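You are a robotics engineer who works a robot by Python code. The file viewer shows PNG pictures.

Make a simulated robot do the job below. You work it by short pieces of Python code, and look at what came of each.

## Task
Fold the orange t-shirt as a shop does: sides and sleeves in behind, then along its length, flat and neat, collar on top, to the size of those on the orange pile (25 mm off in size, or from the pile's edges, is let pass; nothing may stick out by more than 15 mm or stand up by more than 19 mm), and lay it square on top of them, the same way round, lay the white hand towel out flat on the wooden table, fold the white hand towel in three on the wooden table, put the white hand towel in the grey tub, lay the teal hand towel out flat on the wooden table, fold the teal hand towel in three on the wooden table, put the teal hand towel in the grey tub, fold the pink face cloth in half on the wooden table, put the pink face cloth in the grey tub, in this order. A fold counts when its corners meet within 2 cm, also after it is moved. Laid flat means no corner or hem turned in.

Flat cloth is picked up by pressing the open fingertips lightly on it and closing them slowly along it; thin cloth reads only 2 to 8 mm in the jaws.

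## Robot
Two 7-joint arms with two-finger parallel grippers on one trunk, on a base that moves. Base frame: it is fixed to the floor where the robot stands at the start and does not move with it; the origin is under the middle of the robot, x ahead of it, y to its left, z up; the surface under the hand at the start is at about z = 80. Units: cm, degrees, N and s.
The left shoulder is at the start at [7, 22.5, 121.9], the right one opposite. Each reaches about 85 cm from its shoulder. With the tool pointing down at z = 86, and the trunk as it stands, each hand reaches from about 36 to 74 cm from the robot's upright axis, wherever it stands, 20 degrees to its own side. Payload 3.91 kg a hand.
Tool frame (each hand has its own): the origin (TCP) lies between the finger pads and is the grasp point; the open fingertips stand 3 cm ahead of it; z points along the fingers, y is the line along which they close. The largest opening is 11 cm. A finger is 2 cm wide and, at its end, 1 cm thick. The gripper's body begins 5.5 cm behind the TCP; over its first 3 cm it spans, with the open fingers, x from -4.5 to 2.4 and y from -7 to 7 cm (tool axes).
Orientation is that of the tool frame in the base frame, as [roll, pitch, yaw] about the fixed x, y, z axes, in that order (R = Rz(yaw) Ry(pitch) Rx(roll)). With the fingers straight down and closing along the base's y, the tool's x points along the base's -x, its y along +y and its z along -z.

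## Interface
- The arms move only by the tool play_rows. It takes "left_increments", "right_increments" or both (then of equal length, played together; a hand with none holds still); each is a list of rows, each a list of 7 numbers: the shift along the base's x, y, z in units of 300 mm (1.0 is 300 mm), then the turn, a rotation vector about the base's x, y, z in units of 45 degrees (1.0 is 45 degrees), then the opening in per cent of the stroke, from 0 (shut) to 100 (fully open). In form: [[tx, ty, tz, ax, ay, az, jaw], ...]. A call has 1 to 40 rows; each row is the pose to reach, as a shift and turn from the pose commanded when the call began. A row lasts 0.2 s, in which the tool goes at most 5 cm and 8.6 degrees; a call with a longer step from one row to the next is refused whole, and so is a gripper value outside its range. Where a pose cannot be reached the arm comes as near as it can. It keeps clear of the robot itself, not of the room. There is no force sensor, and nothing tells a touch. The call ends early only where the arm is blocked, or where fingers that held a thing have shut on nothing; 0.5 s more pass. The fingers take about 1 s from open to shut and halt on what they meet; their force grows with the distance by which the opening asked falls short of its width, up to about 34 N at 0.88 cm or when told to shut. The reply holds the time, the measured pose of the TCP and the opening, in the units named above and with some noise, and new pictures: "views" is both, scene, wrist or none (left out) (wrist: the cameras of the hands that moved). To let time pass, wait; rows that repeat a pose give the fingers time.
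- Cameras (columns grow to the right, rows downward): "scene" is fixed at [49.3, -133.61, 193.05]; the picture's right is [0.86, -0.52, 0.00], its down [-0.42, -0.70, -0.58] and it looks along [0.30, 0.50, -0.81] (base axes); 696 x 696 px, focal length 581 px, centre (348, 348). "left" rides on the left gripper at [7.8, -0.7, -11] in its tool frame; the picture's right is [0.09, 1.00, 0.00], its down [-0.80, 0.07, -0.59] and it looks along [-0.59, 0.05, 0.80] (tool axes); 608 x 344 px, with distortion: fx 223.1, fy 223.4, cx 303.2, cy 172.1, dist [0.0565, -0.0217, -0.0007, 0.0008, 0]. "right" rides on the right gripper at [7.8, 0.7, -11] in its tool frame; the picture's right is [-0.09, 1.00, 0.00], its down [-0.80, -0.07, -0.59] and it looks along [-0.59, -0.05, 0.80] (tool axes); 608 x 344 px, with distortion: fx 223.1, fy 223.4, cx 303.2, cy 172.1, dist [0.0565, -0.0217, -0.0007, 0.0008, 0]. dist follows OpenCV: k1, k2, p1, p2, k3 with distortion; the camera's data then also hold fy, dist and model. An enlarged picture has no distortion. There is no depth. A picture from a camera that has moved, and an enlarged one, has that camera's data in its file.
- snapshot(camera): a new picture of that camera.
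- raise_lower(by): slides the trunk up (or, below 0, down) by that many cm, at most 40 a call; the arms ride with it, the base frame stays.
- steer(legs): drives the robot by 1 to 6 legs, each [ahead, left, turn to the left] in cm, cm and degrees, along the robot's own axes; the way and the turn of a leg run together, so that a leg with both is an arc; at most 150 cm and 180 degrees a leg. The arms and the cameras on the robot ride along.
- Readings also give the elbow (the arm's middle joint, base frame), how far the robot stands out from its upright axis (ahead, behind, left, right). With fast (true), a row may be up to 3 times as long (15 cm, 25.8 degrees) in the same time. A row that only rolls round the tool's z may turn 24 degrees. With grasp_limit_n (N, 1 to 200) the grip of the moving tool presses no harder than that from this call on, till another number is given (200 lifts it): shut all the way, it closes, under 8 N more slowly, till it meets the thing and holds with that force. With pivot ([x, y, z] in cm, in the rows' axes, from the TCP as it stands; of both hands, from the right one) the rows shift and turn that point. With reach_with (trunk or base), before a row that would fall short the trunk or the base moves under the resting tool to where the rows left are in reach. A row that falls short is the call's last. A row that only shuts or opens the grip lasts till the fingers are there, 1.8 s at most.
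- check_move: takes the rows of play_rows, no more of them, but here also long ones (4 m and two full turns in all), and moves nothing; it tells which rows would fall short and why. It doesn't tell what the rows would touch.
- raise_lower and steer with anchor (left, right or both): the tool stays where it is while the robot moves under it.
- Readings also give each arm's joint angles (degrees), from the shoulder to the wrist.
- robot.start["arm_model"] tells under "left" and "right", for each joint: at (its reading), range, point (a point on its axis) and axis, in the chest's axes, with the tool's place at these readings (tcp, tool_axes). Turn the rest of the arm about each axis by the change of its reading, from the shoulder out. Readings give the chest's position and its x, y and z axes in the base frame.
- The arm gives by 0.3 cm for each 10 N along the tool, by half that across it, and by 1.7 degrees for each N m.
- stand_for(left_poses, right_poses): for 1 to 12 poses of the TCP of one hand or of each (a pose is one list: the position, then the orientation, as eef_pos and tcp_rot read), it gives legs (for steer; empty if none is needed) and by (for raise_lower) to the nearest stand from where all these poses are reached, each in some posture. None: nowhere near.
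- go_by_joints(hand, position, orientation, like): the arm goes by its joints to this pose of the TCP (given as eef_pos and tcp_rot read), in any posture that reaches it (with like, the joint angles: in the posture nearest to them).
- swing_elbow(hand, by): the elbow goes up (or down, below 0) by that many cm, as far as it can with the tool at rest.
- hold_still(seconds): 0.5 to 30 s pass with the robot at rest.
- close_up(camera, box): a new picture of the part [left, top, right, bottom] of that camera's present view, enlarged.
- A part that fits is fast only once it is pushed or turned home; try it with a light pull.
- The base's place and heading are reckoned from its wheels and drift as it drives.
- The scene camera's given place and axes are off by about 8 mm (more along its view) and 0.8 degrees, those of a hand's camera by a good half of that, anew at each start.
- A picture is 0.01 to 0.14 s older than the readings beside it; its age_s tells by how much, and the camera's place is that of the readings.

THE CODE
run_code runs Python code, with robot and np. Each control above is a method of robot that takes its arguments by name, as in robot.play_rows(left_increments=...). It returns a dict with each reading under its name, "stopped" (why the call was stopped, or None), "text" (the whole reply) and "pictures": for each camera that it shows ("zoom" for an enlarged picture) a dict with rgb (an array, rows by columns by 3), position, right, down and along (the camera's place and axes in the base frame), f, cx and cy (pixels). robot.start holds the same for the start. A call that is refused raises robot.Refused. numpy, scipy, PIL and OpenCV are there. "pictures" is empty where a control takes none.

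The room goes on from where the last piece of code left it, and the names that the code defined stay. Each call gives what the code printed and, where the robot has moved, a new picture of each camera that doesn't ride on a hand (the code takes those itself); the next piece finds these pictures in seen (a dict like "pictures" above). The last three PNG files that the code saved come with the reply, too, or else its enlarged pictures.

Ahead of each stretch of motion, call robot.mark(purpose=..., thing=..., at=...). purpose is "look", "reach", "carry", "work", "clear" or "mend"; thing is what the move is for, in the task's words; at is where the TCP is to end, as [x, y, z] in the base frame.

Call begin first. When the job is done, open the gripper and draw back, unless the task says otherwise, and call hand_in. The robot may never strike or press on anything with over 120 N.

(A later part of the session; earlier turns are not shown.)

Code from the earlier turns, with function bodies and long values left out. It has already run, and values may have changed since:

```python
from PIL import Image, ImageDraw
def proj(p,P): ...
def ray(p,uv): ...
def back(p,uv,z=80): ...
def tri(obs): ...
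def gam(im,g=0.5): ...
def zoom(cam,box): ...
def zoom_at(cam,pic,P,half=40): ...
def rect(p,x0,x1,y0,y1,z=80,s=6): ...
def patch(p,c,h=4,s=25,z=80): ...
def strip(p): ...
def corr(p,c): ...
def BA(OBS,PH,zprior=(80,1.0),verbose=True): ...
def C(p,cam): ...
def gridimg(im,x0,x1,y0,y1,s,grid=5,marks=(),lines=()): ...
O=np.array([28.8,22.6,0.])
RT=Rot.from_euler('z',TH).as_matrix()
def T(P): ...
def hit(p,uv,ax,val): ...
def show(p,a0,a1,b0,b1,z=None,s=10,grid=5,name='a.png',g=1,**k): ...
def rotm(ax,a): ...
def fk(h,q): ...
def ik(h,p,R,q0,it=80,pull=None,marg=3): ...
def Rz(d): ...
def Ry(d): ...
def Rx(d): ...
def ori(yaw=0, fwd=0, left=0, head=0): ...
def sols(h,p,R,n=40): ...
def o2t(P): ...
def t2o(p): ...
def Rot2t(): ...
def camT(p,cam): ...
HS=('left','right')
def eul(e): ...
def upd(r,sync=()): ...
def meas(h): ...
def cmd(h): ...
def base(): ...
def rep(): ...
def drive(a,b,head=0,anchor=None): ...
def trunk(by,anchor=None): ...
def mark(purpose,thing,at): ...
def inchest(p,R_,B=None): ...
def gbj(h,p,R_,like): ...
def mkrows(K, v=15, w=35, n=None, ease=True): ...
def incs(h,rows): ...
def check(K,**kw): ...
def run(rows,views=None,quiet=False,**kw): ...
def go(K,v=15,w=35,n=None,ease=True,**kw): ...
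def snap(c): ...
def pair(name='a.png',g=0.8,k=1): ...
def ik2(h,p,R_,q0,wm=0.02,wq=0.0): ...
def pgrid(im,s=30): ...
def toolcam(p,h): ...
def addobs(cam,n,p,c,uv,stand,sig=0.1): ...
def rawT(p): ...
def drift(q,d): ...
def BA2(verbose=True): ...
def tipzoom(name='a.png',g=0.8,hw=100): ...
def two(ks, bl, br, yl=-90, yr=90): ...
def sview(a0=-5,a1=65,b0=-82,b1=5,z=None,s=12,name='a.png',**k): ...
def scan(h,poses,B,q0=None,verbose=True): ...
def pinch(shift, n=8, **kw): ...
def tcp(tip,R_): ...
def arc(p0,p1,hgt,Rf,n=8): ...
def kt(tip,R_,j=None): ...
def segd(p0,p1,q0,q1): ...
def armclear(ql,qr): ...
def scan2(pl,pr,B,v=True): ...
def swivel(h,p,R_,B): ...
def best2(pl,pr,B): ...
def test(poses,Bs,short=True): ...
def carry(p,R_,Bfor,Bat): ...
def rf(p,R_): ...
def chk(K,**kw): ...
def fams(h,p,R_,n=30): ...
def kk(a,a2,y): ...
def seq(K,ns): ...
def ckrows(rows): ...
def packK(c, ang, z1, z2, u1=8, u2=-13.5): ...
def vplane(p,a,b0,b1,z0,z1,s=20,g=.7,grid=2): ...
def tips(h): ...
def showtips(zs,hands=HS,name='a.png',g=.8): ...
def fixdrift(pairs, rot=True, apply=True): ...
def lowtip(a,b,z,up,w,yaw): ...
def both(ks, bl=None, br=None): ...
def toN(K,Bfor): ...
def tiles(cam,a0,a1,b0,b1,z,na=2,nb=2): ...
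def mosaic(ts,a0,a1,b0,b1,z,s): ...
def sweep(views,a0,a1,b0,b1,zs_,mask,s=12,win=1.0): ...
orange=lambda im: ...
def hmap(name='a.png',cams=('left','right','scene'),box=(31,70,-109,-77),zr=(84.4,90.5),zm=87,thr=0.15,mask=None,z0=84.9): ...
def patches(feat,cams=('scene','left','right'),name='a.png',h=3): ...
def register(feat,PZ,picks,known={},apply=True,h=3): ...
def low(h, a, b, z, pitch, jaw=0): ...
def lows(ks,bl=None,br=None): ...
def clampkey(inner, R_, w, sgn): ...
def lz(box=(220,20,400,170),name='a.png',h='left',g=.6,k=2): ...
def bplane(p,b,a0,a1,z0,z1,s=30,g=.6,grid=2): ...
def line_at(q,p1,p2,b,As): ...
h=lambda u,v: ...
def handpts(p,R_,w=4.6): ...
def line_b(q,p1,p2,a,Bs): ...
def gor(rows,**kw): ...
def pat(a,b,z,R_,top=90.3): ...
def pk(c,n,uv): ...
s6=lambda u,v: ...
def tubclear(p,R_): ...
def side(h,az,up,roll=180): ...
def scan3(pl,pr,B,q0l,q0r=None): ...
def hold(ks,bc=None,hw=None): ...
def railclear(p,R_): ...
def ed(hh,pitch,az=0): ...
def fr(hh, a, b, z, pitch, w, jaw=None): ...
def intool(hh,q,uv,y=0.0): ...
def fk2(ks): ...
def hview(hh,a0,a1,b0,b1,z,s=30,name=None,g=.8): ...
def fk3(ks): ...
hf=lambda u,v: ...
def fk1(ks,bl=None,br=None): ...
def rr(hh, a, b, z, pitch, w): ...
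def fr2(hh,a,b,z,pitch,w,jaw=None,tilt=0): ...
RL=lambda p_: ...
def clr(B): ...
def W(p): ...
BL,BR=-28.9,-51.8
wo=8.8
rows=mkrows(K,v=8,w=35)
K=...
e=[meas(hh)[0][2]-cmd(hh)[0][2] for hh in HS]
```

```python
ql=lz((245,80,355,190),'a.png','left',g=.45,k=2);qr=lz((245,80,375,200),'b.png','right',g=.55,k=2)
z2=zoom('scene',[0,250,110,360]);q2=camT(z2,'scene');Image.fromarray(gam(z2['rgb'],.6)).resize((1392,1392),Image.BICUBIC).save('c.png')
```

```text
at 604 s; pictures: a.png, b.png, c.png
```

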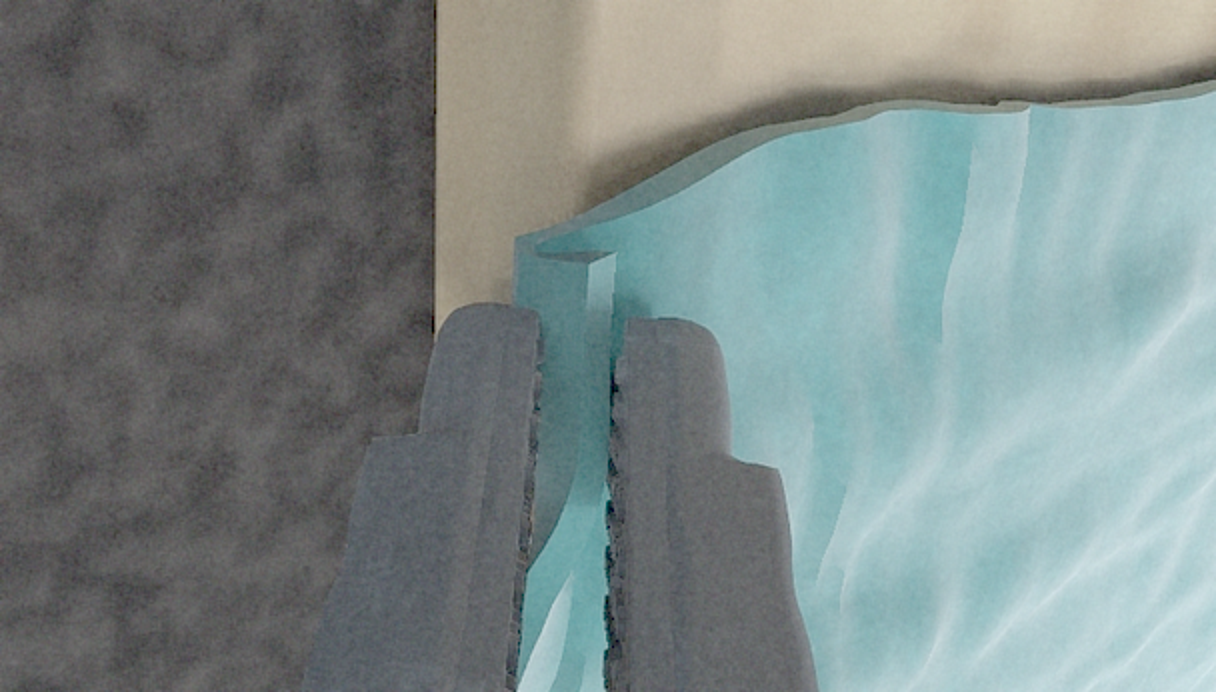

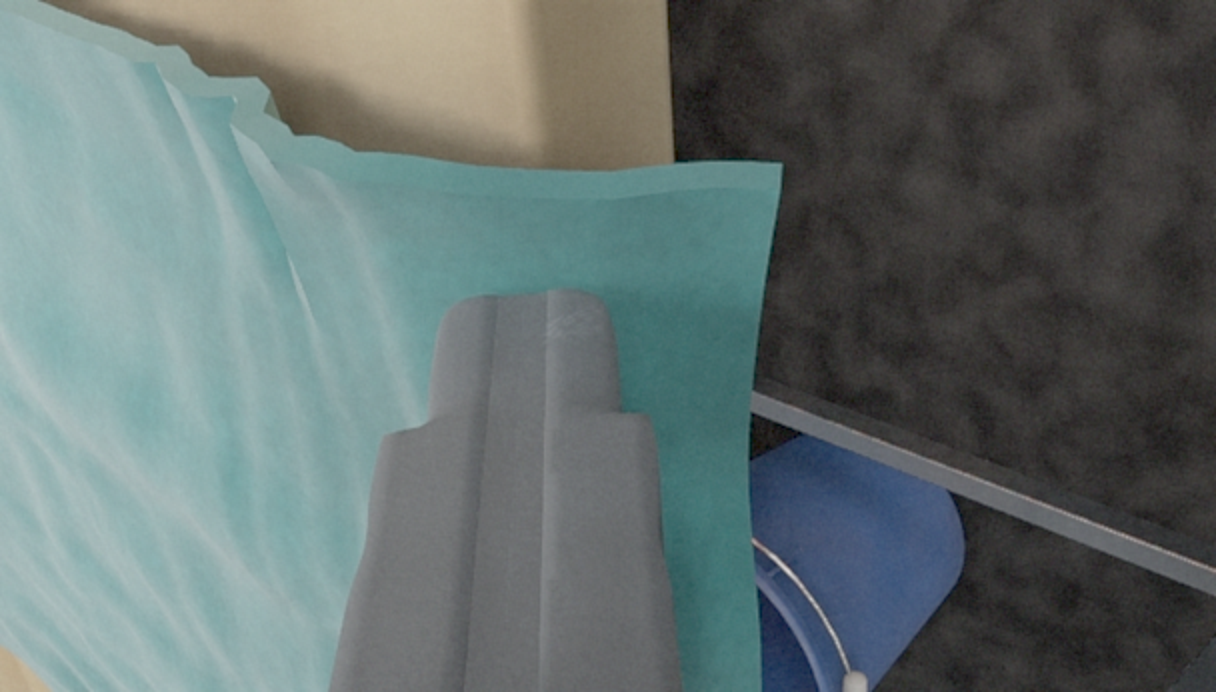

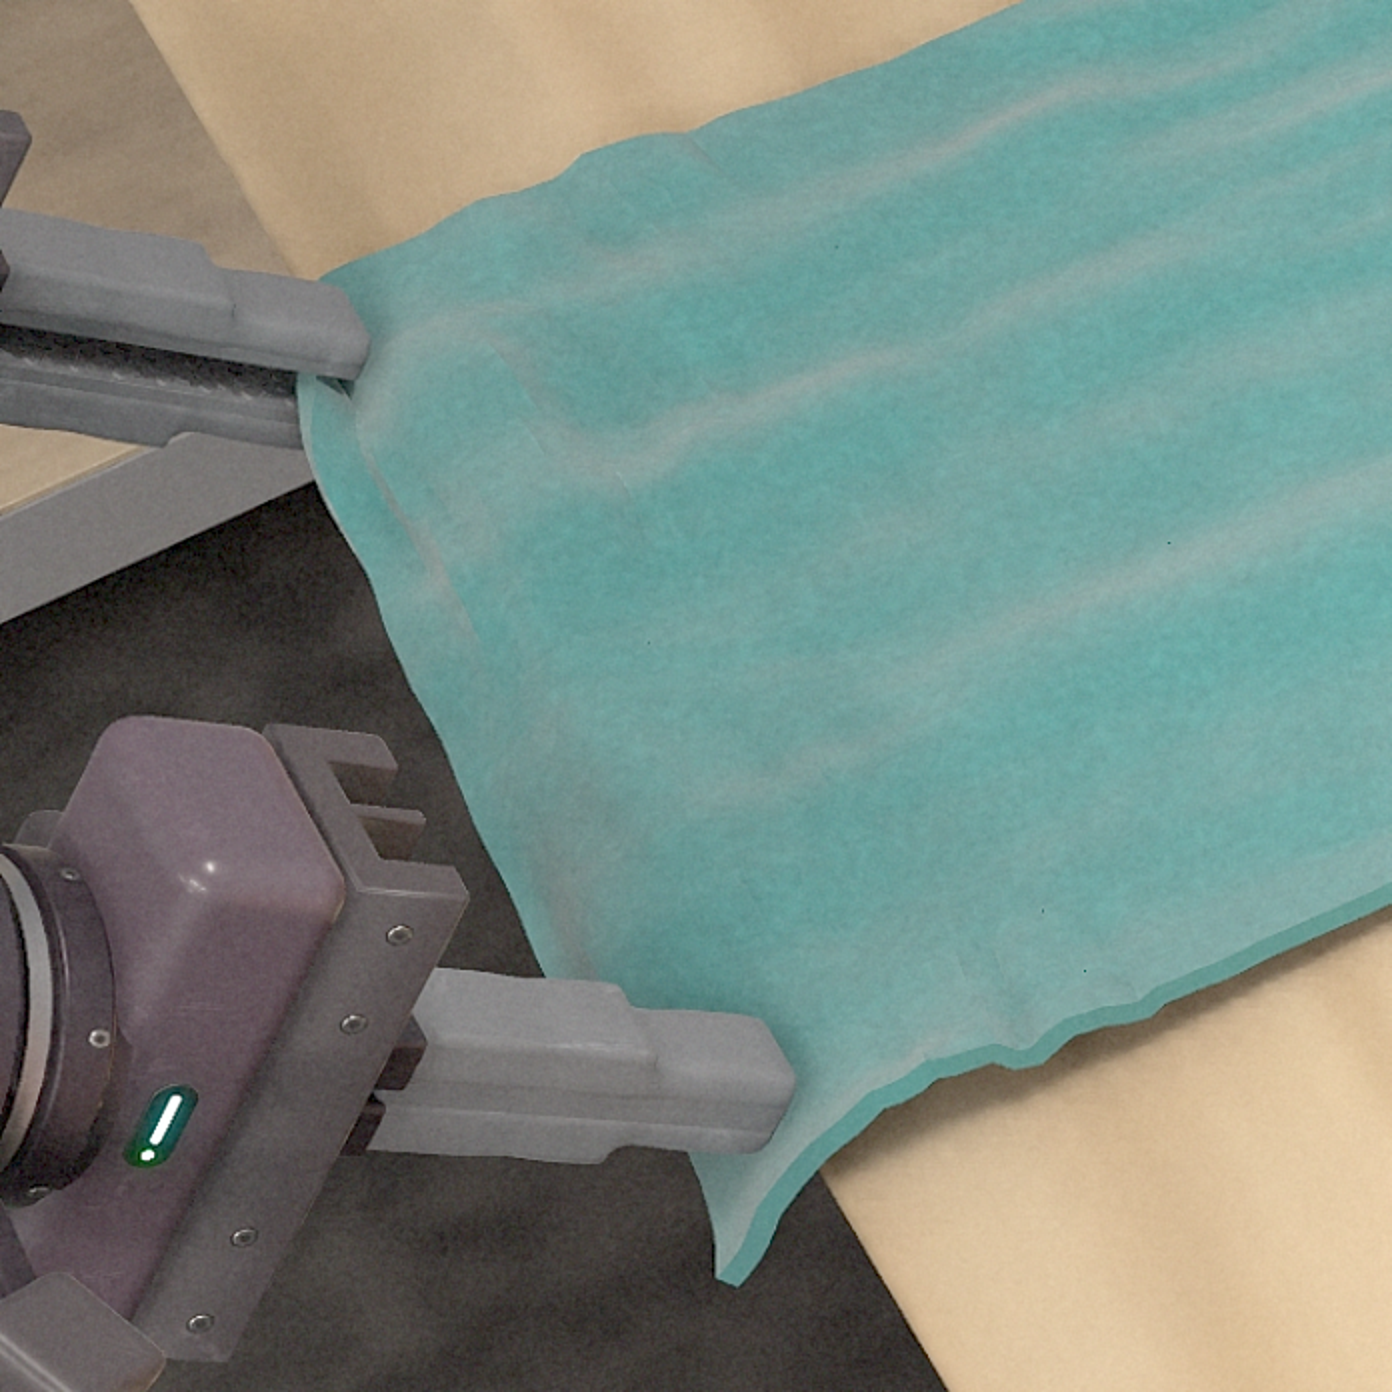

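```python
mark('mend','teal hand towel',rr('left',-0.5,BL,80.1,52,0.3)[0])
K={hh:[rr(hh,-1.6,b,81.0,46,2.2),rr(hh,-4.8,b,80.2,50,6.0),rr(hh,-4.6,b,76.0,52,7.4)] for hh,b in(('left',BL),('right',BR))}
rows=seq(K,[2,4,4]);r=gor(rows)
ql=lz((215,70,385,190),'a.png','left',g=.45,k=2);qr=lz((215,70,385,190),'b.png','right',g=.55,k=2)
z2=zoom('scene',[0,250,110,360]);q2=camT(z2,'scene');Image.fromarray(gam(z2['rgb'],.6)).resize((1392,1392),Image.BICUBIC).save('c.png')
```

```text
10 every row is in reach
t 607.0 stopped None base [-27.4 -39.4   0.1 144.3]
  left [ -4.76 -28.94  80.82] err [-0.07 -0.04  0.06] 0.4 z [ 0.78 -0.   -0.62] x [0. 1. 0.] w 7.41 q [-27  16 -55  75  50  -1 -62] el [-33. -10. 118.]
  right [ -4.7  -51.83  80.73] err [-0.01 -0.03 -0.03] 0.2 z [ 0.79  0.   -0.61] x [ 0. -1. -0.] w 7.41 q [-22  22 -65  74  57  -6 -54] el [-30. -71. 118.]
at 607 s; pictures: scene, a.png, b.png, c.png
```

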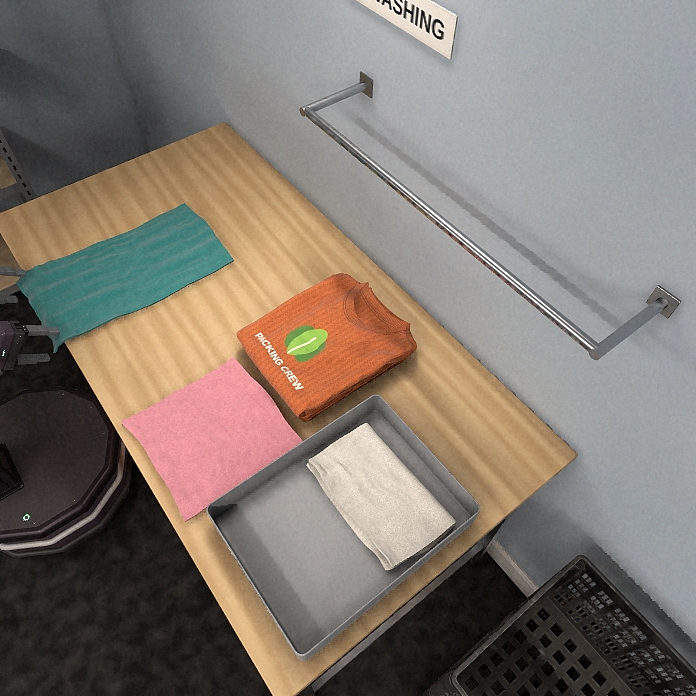

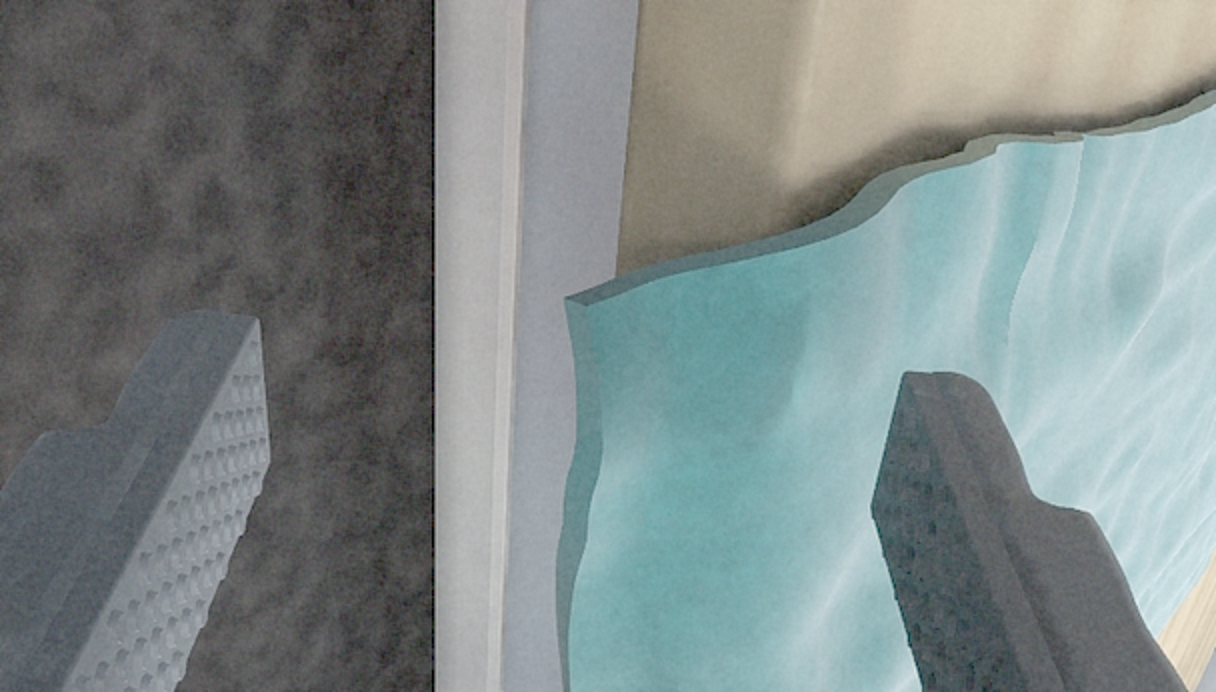

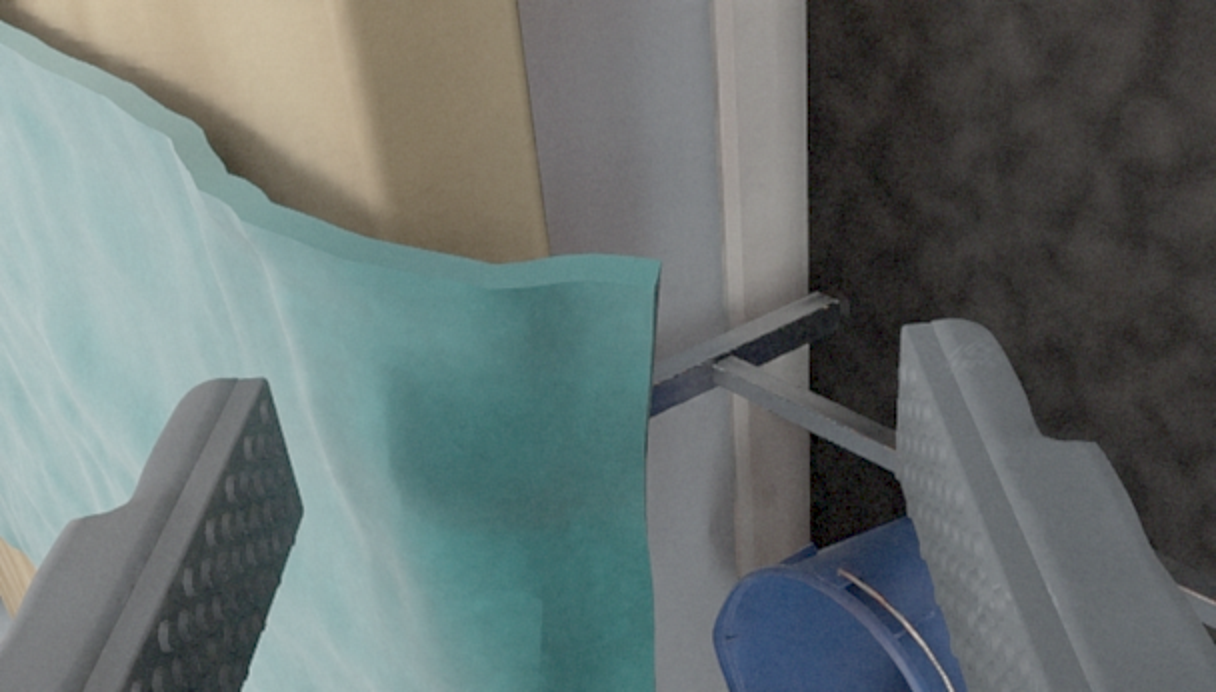

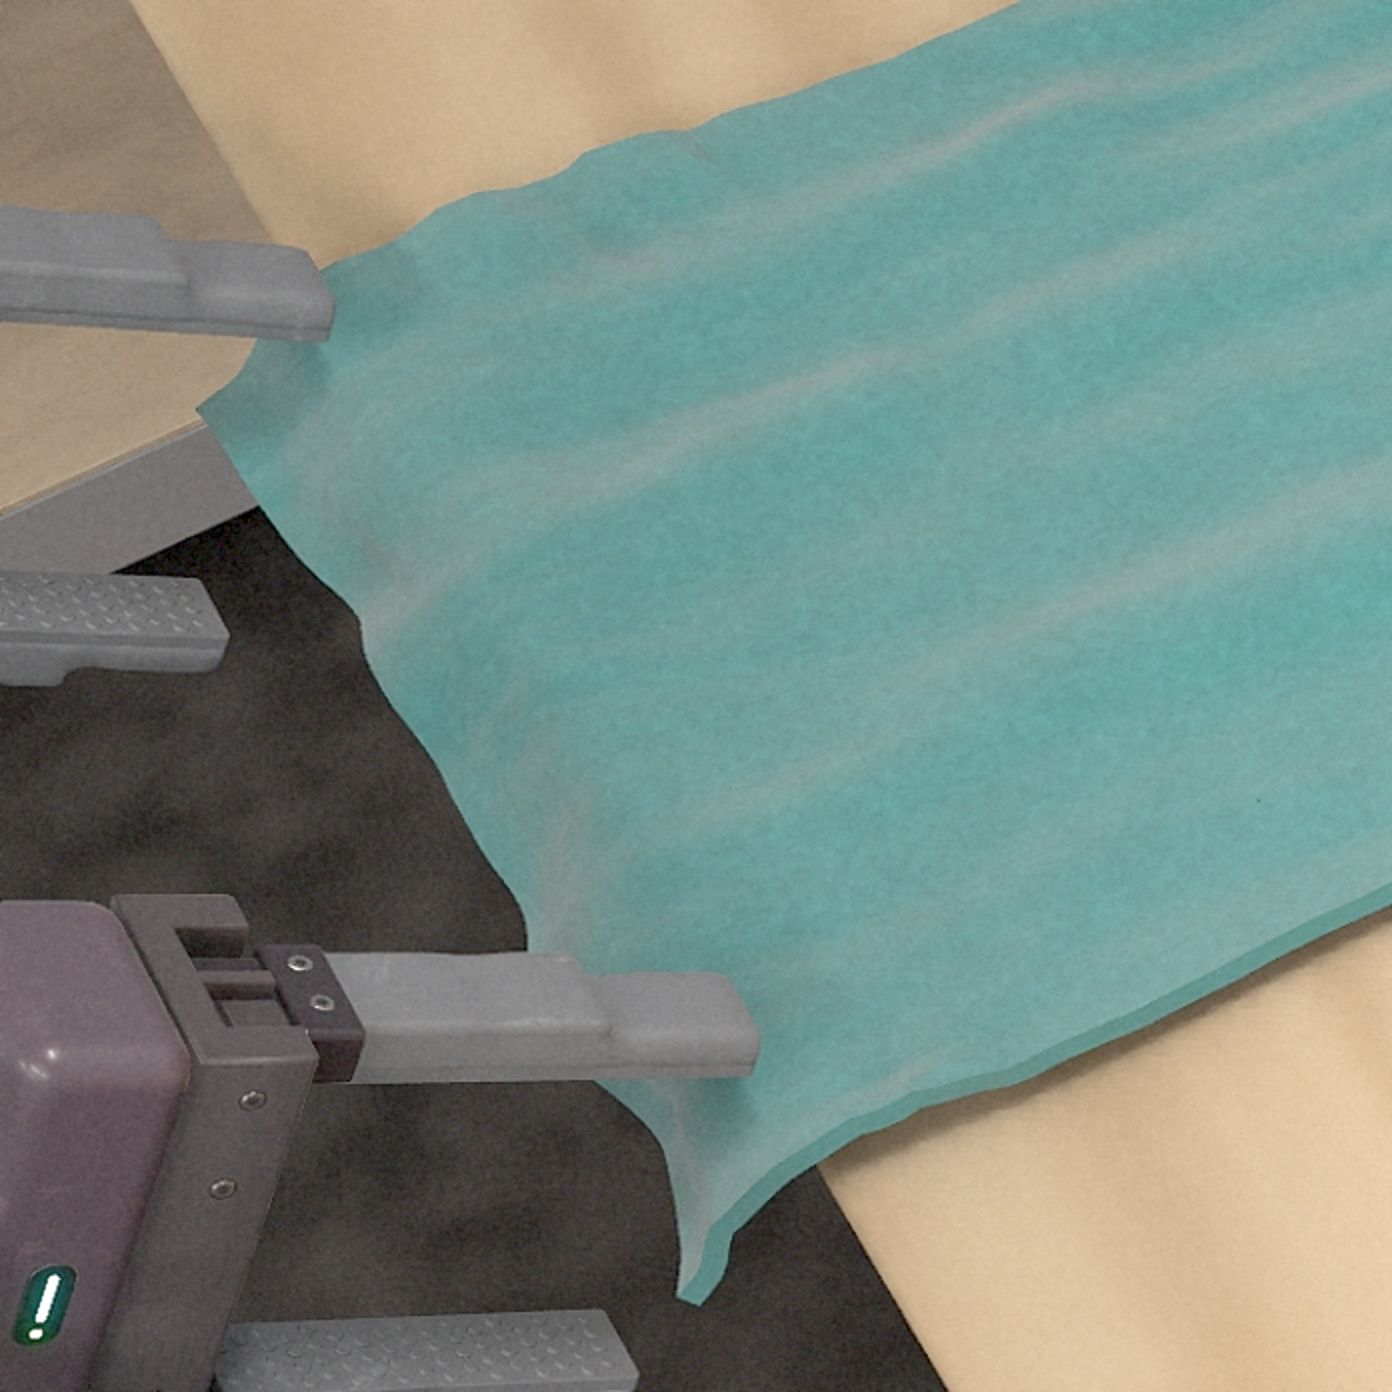

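```python
cl=tri([(q2,hf(198,409)),(ql,hf(578,302))]);cr=tri([(q2,hf(690,1299)),(qr,hf(658,275))]);print(cl,cr)
print('left hem',[hit(ql,hf(*u),1,b).round(1).tolist() for u,b in(((590,420),-28.9),((590,460),-29.9))])
print('right hem',[hit(qr,hf(*u),1,b).round(1).tolist() for u,b in(((648,420),-51.8),((646,500),-50.8))])
print('edge',hit(ql,hf(795,150),2,79.9).round(2),hit(qr,hf(375,150),2,79.9).round(2))
```

```text
(array([ -2.98734032, -27.14260451,  79.3589916 ]), [0.09, 0.09]) (array([ -3.05239116, -53.6424238 ,  78.21019944]), [0.12, 0.12])
left hem [[-2.5, -28.9, 79.2], [-1.8, -29.9, 78.7]]
right hem [[-2.7, -51.8, 78.2], [-2.9, -50.8, 78.4]]
edge [  0.03 -26.01  79.9 ] [ -0.32 -55.03  79.9 ]
at 607 s; pictures: none, as the robot has not moved
```

```python
def rrj(hh,a,b,z,pitch,w,j):
    k=rr(hh,a,b,z,pitch,w);return (k[0],k[1],j)
K={'left':[rr('left',-1.1,BL,76.9,55,7.4),rr('left',-1.1,BL,78.1,55,7.0),rr('left',-1.8,BL,79.7,55,5.6),rr('left',-1.8,BL,80.6,55,4.4),rr('left',-0.7,BL,80.2,55,3.6),rrj('left',-0.7,BL,80.2,55,0.3,0),rrj('left',-0.7,BL,80.2,55,0.3,0)],
   'right':[rr('right',-1.2,BR,76.0,55,7.4),rr('right',-1.2,BR,77.0,55,7.0),rr('right',-2.1,BR,79.2,55,5.6),rr('right',-2.0,BR,80.6,55,4.4),rr('right',-0.8,BR,80.2,55,3.6),rrj('right',-0.8,BR,80.2,55,0.3,0),rrj('right',-0.8,BR,80.2,55,0.3,0)]}
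r=gor(seq(K,[3,1,2,2,2,4,1]))
pair('b.png',.7,2)
z2=zoom('scene',[0,250,110,360]);q2=camT(z2,'scene');Image.fromarray(gam(z2['rgb'],.6)).resize((1392,1392),Image.BICUBIC).save('c.png')
```

```text
15 every row is in reach
t 610.2 stopped None base [-27.4 -39.4   0.1 144.4]
  left [ -2.99 -29.05  82.1 ] err [ 0.08 -0.15  0.06] 0.5 z [ 0.82 -0.   -0.57] x [ 0.  1. -0.] w 0.34 q [-26  16 -55  75  52   2 -62] el [-32. -10. 118.]
  right [ -3.21 -51.81  82.03] err [-0.04 -0.01 -0.01] 0.2 z [ 0.82  0.   -0.57] x [ 0. -1. -0.] w 0.34 q [-21  22 -65  75  58  -5 -54] el [-29. -71. 118.]
at 610 s; pictures: scene, b.png, c.png
```

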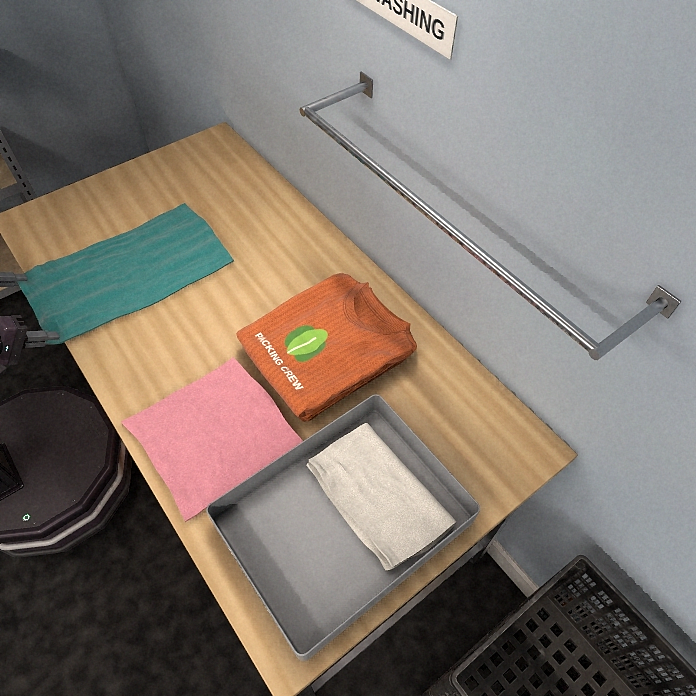

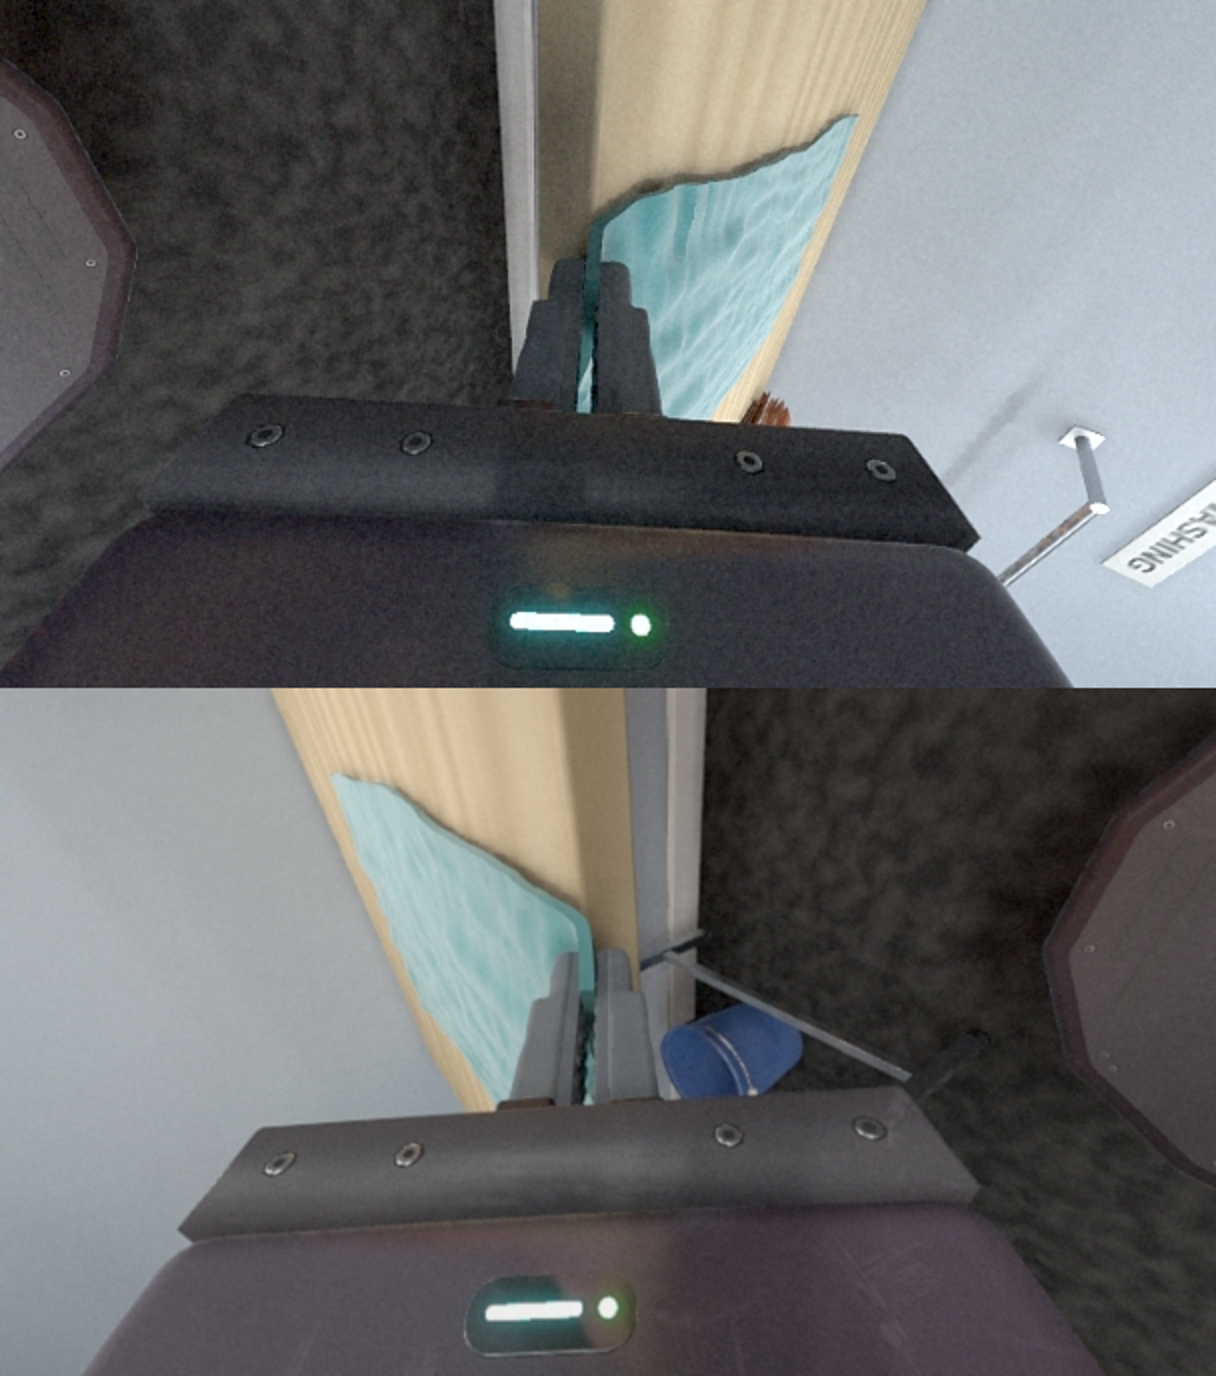

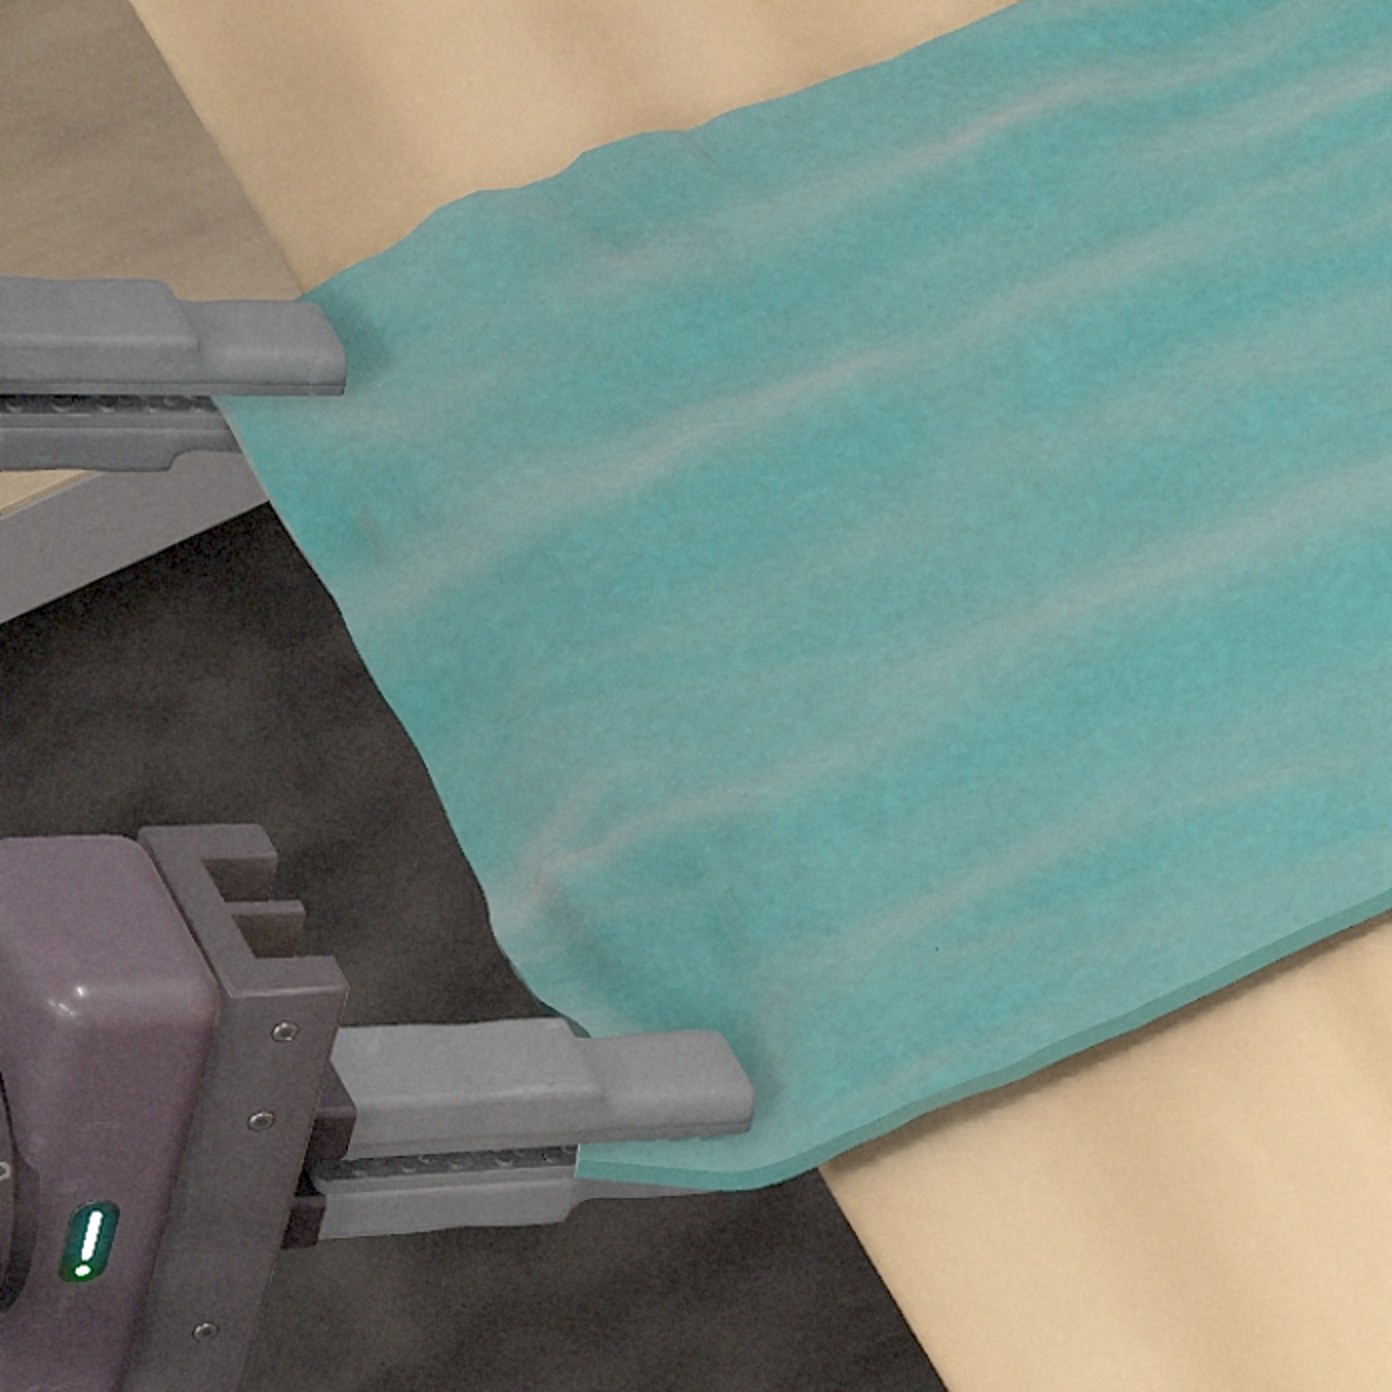

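```python
print(intool('right',q2,hf(578,1165)),intool('left',q2,hf(215,398)))
mark('work','teal hand towel',(26.3,-29.6,84.3))
r=gor(mkrows(fk2([(0.9,84.0,50,-28.9,-51.9),(5.6,88.3,38,-29.1,-52.2),(12.3,90.0,25,-29.3,-52.6),(18.5,88.6,12,-29.5,-52.9)]),v=11))
drive(-14.5,-41,0,anchor='both')
sview(-5,60,-65,-15,s=16,name='a.png',g=.8)
pair('b.png',.7,2)
```

```text
(array([ 1.05,  0.  , -0.11]), array([ -3.3 , -52.86,  82.09])) (array([-0.58, -0.  ,  0.75]), array([ -2.38, -29.63,  81.68]))
14 every row is in reach
t 613.5 stopped None base [-27.4 -39.4   0.1 144.3]
  left [ 17.91 -29.68  91.54] err [ 0.03 -0.18  0.01] 0.2 z [ 0.21 -0.   -0.98] x [0. 1. 0.] w 0.34 q [ -2   3 -25  90  12 -75 -77] el [-19. -16. 114.]
  right [ 17.84 -52.89  91.51] err [-0.04  0.01 -0.02] 0.3 z [ 0.21  0.01 -0.98] x [ 0.   -1.   -0.01] w 0.34 q [ -3   8 -19  92 -11 -75 -59] el [-20. -66. 114.]
t 617.0 stopped None base [-14.3 -41.3   0.1 144.4]
  left [ 17.8  -29.64  91.51] err [0. 0. 0.] 0.0 z [ 0.21 -0.   -0.98] x [0. 1. 0.] w 0.34 q [-22  15 -32 109  20 -72 -74] el [-16. -12. 117.]
  right [ 17.82 -52.96  91.46] err [0. 0. 0.] 0.0 z [ 0.21  0.   -0.98] x [ 0. -1. -0.] w 0.34 q [-19  23 -32 110  -2 -72 -50] el [-15. -74. 117.]
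at 617 s; pictures: scene, a.png, b.png
```

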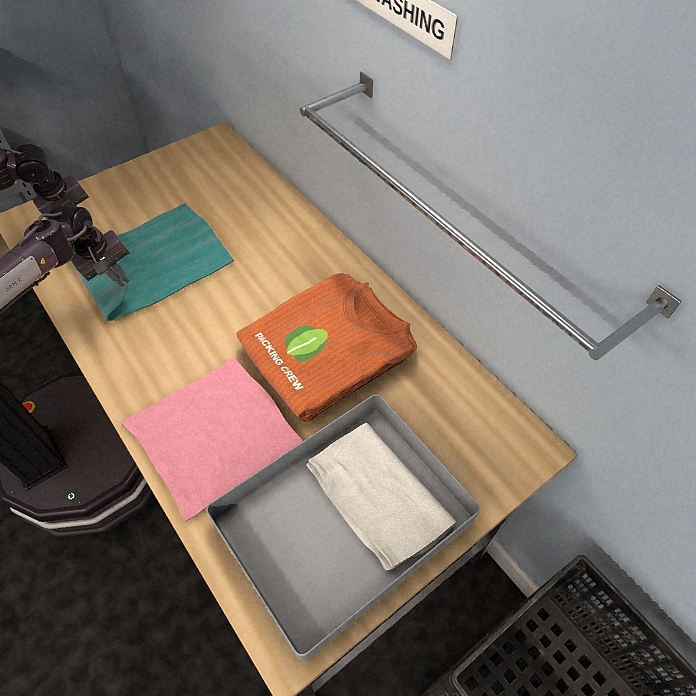

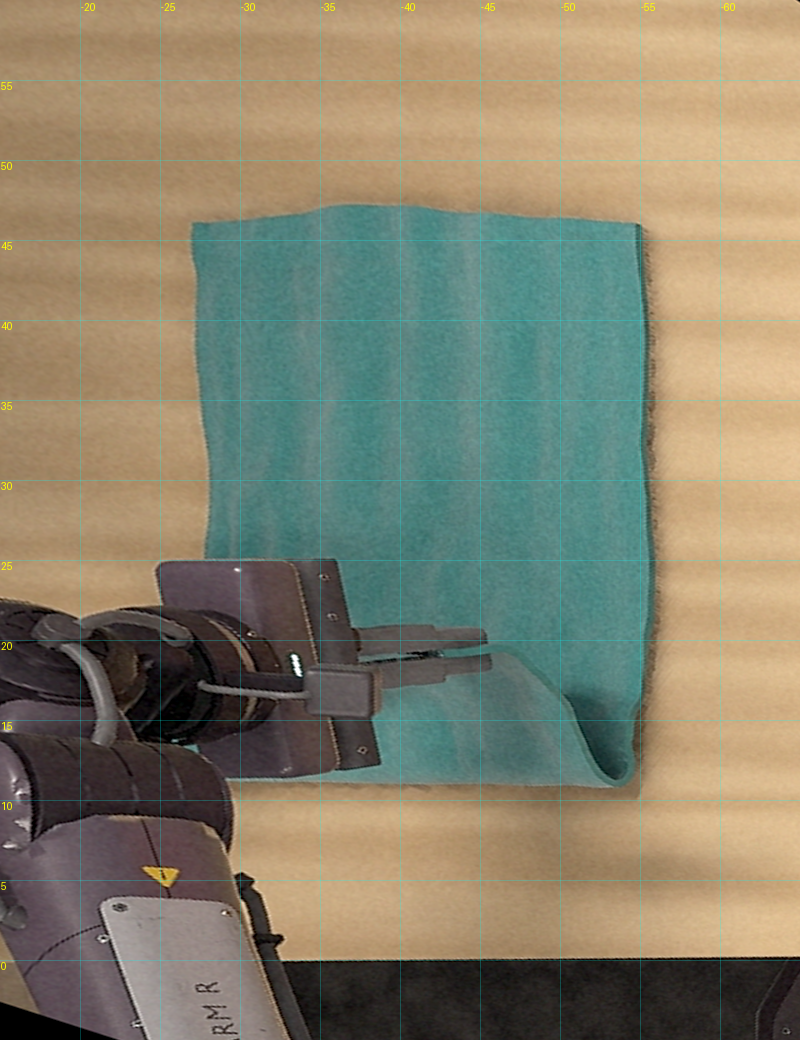

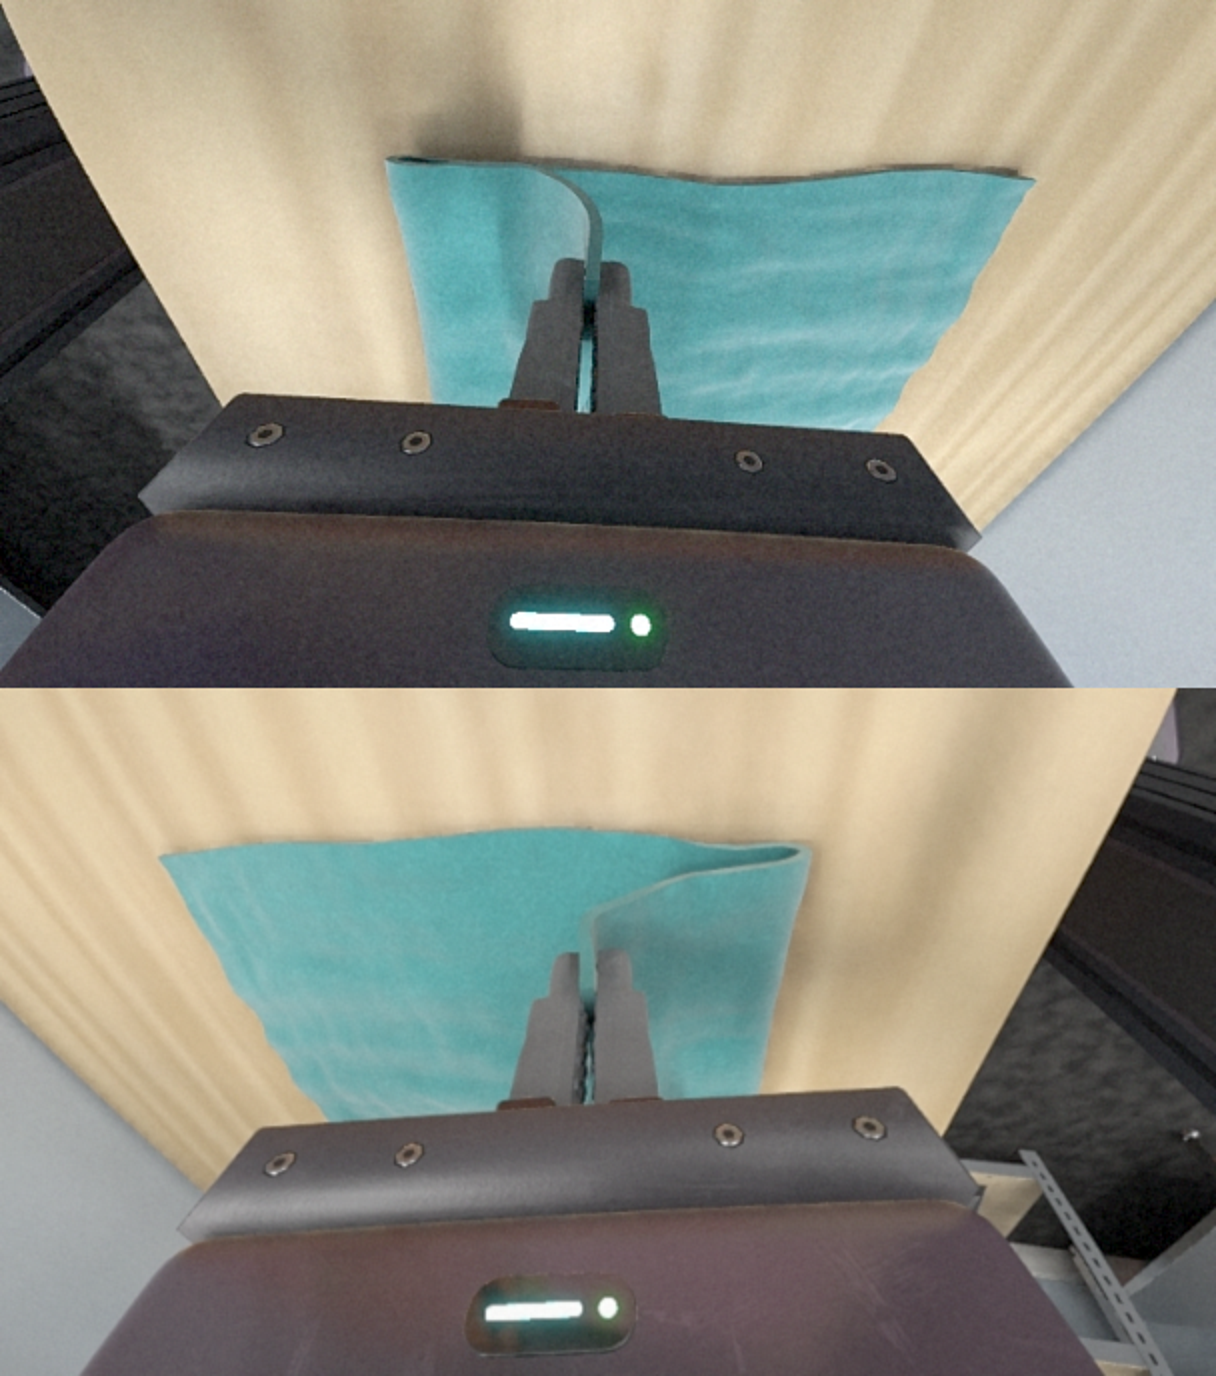

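```python
I1=hview('left',8,50,-36,-23,80.5,s=26);I2=hview('right',8,50,-59,-46,80.5,s=26)
Image.fromarray(np.hstack([np.array(I1),np.array(I2)])).save('a.png')
z2=zoom('scene',[95,250,153,308]);q2=showtips(z2,['right'],name='b.png')
ql=lz((250,90,350,190),'c.png','left',k=1,g=.5)
```

```text
right (-1, -1) [ 18.6 -52.   88.6] 335.0 353.3
right (-1, 1) [ 18.6 -53.9  88.6] 375.5 411.5
right (1, -1) [ 18.3 -52.   88.5] 320.5 363.2
right (1, 1) [ 18.3 -53.9  88.5] 361.0 421.5
at 617 s; pictures: a.png, b.png, c.png
```

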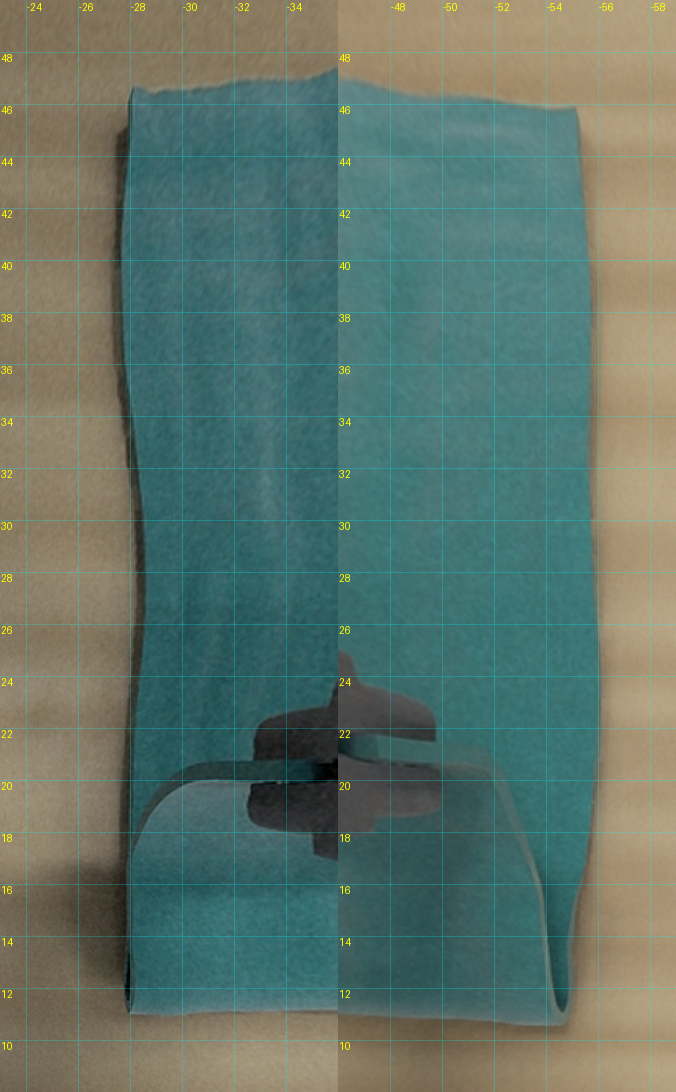

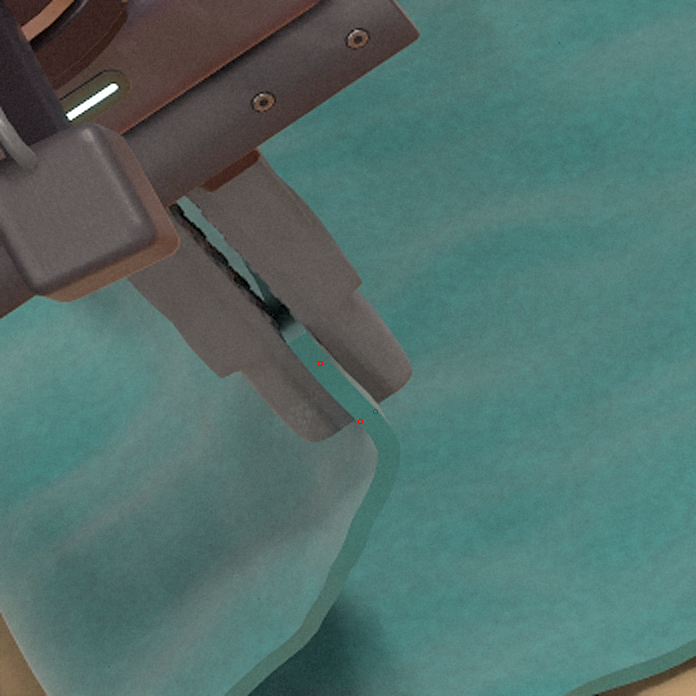

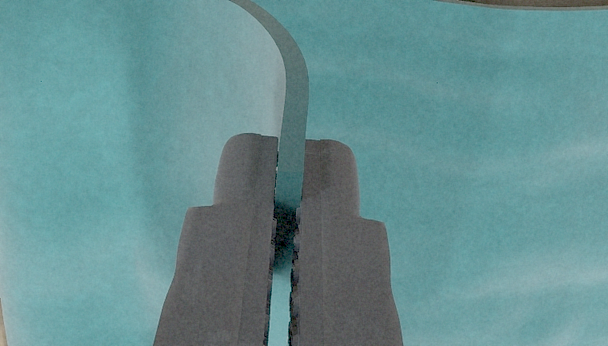

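```python
E={'left':(25.3,-29.6),'right':(24.9,-54.1)}
K={hh:[kt((a-2.7,b*0.7+0.3*cmd(hh)[0][1],85.8),ed(hh,-8)),kt((a,b,81.6),ed(hh,-25))] for hh,(a,b) in E.items()}
r=gor(mkrows(K,v=8,w=30))
pair('c.png',.7,1)
mark('clear','teal hand towel',(39,-29.6,98))
K={hh:[kt((a+0.9,b,81.75),ed(hh,-22),15),kt((a+4.3,b,82.1),ed(hh,-15),18),kt((a+7,b,86),ed(hh,-8),24),kt((38,b*0.5+0.5*(-29.8 if hh=='left' else -53.2),95),ed(hh,0),33)] for hh,(a,b) in E.items()}
r=gor(seq({hh:K[hh][:2] for hh in HS},[3,4]),quiet=True)
r=gor(mkrows({hh:K[hh][2:] for hh in HS},v=14),quiet=True)
mark('reach','teal hand towel',(43.5,-29.8,83.1))
trunk(-8)
I1=hview('left',10,50,-38,-23,80.9,s=28);I2=hview('right',10,50,-59,-44,80.9,s=28)
Image.fromarray(np.hstack([np.array(I1),np.array(I2)])).save('a.png')
sview(5,55,-65,-15,s=20,name='b.png',g=.8)
```

```text
10 every row is in reach
t 619.4 stopped None base [-14.3 -41.2   0.1 144.4]
  left [ 26.62 -29.81  84.41] err [ 0.05 -0.21  0.09] 0.4 z [-0.43 -0.   -0.9 ] x [ 0.    1.   -0.01] w 0.34 q [ 14  -8 -10  54   6 -94 -84] el [  2. -23. 116.]
  right [ 26.19 -53.96  84.35] err [0.02 0.14 0.03] 0.2 z [-0.42  0.   -0.91] x [ 0. -1. -0.] w 0.34 q [ 13  -6  -5  56 -16 -95 -67] el [  2. -60. 116.]
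7 every row is in reach
8 every row is in reach
t 625.4 stopped None base [-14.3 -41.2   0.1 136.3]
  left [ 37.9  -29.7   90.11] err [0. 0. 0.] 0.0 z [-0.01  0.   -1.  ] x [-0.  1.  0.] w 3.64 q [ 16  -4 -14  79   0 -95 -76] el [  3. -21. 108.]
  right [ 37.96 -53.57  90.11] err [0. 0. 0.] 0.0 z [-0.  0. -1.] x [ 0. -1. -0.] w 3.64 q [ 15  -4  -9  80 -14 -95 -67] el [  3. -61. 108.]
at 625 s; pictures: scene, c.png, a.png, b.png
```

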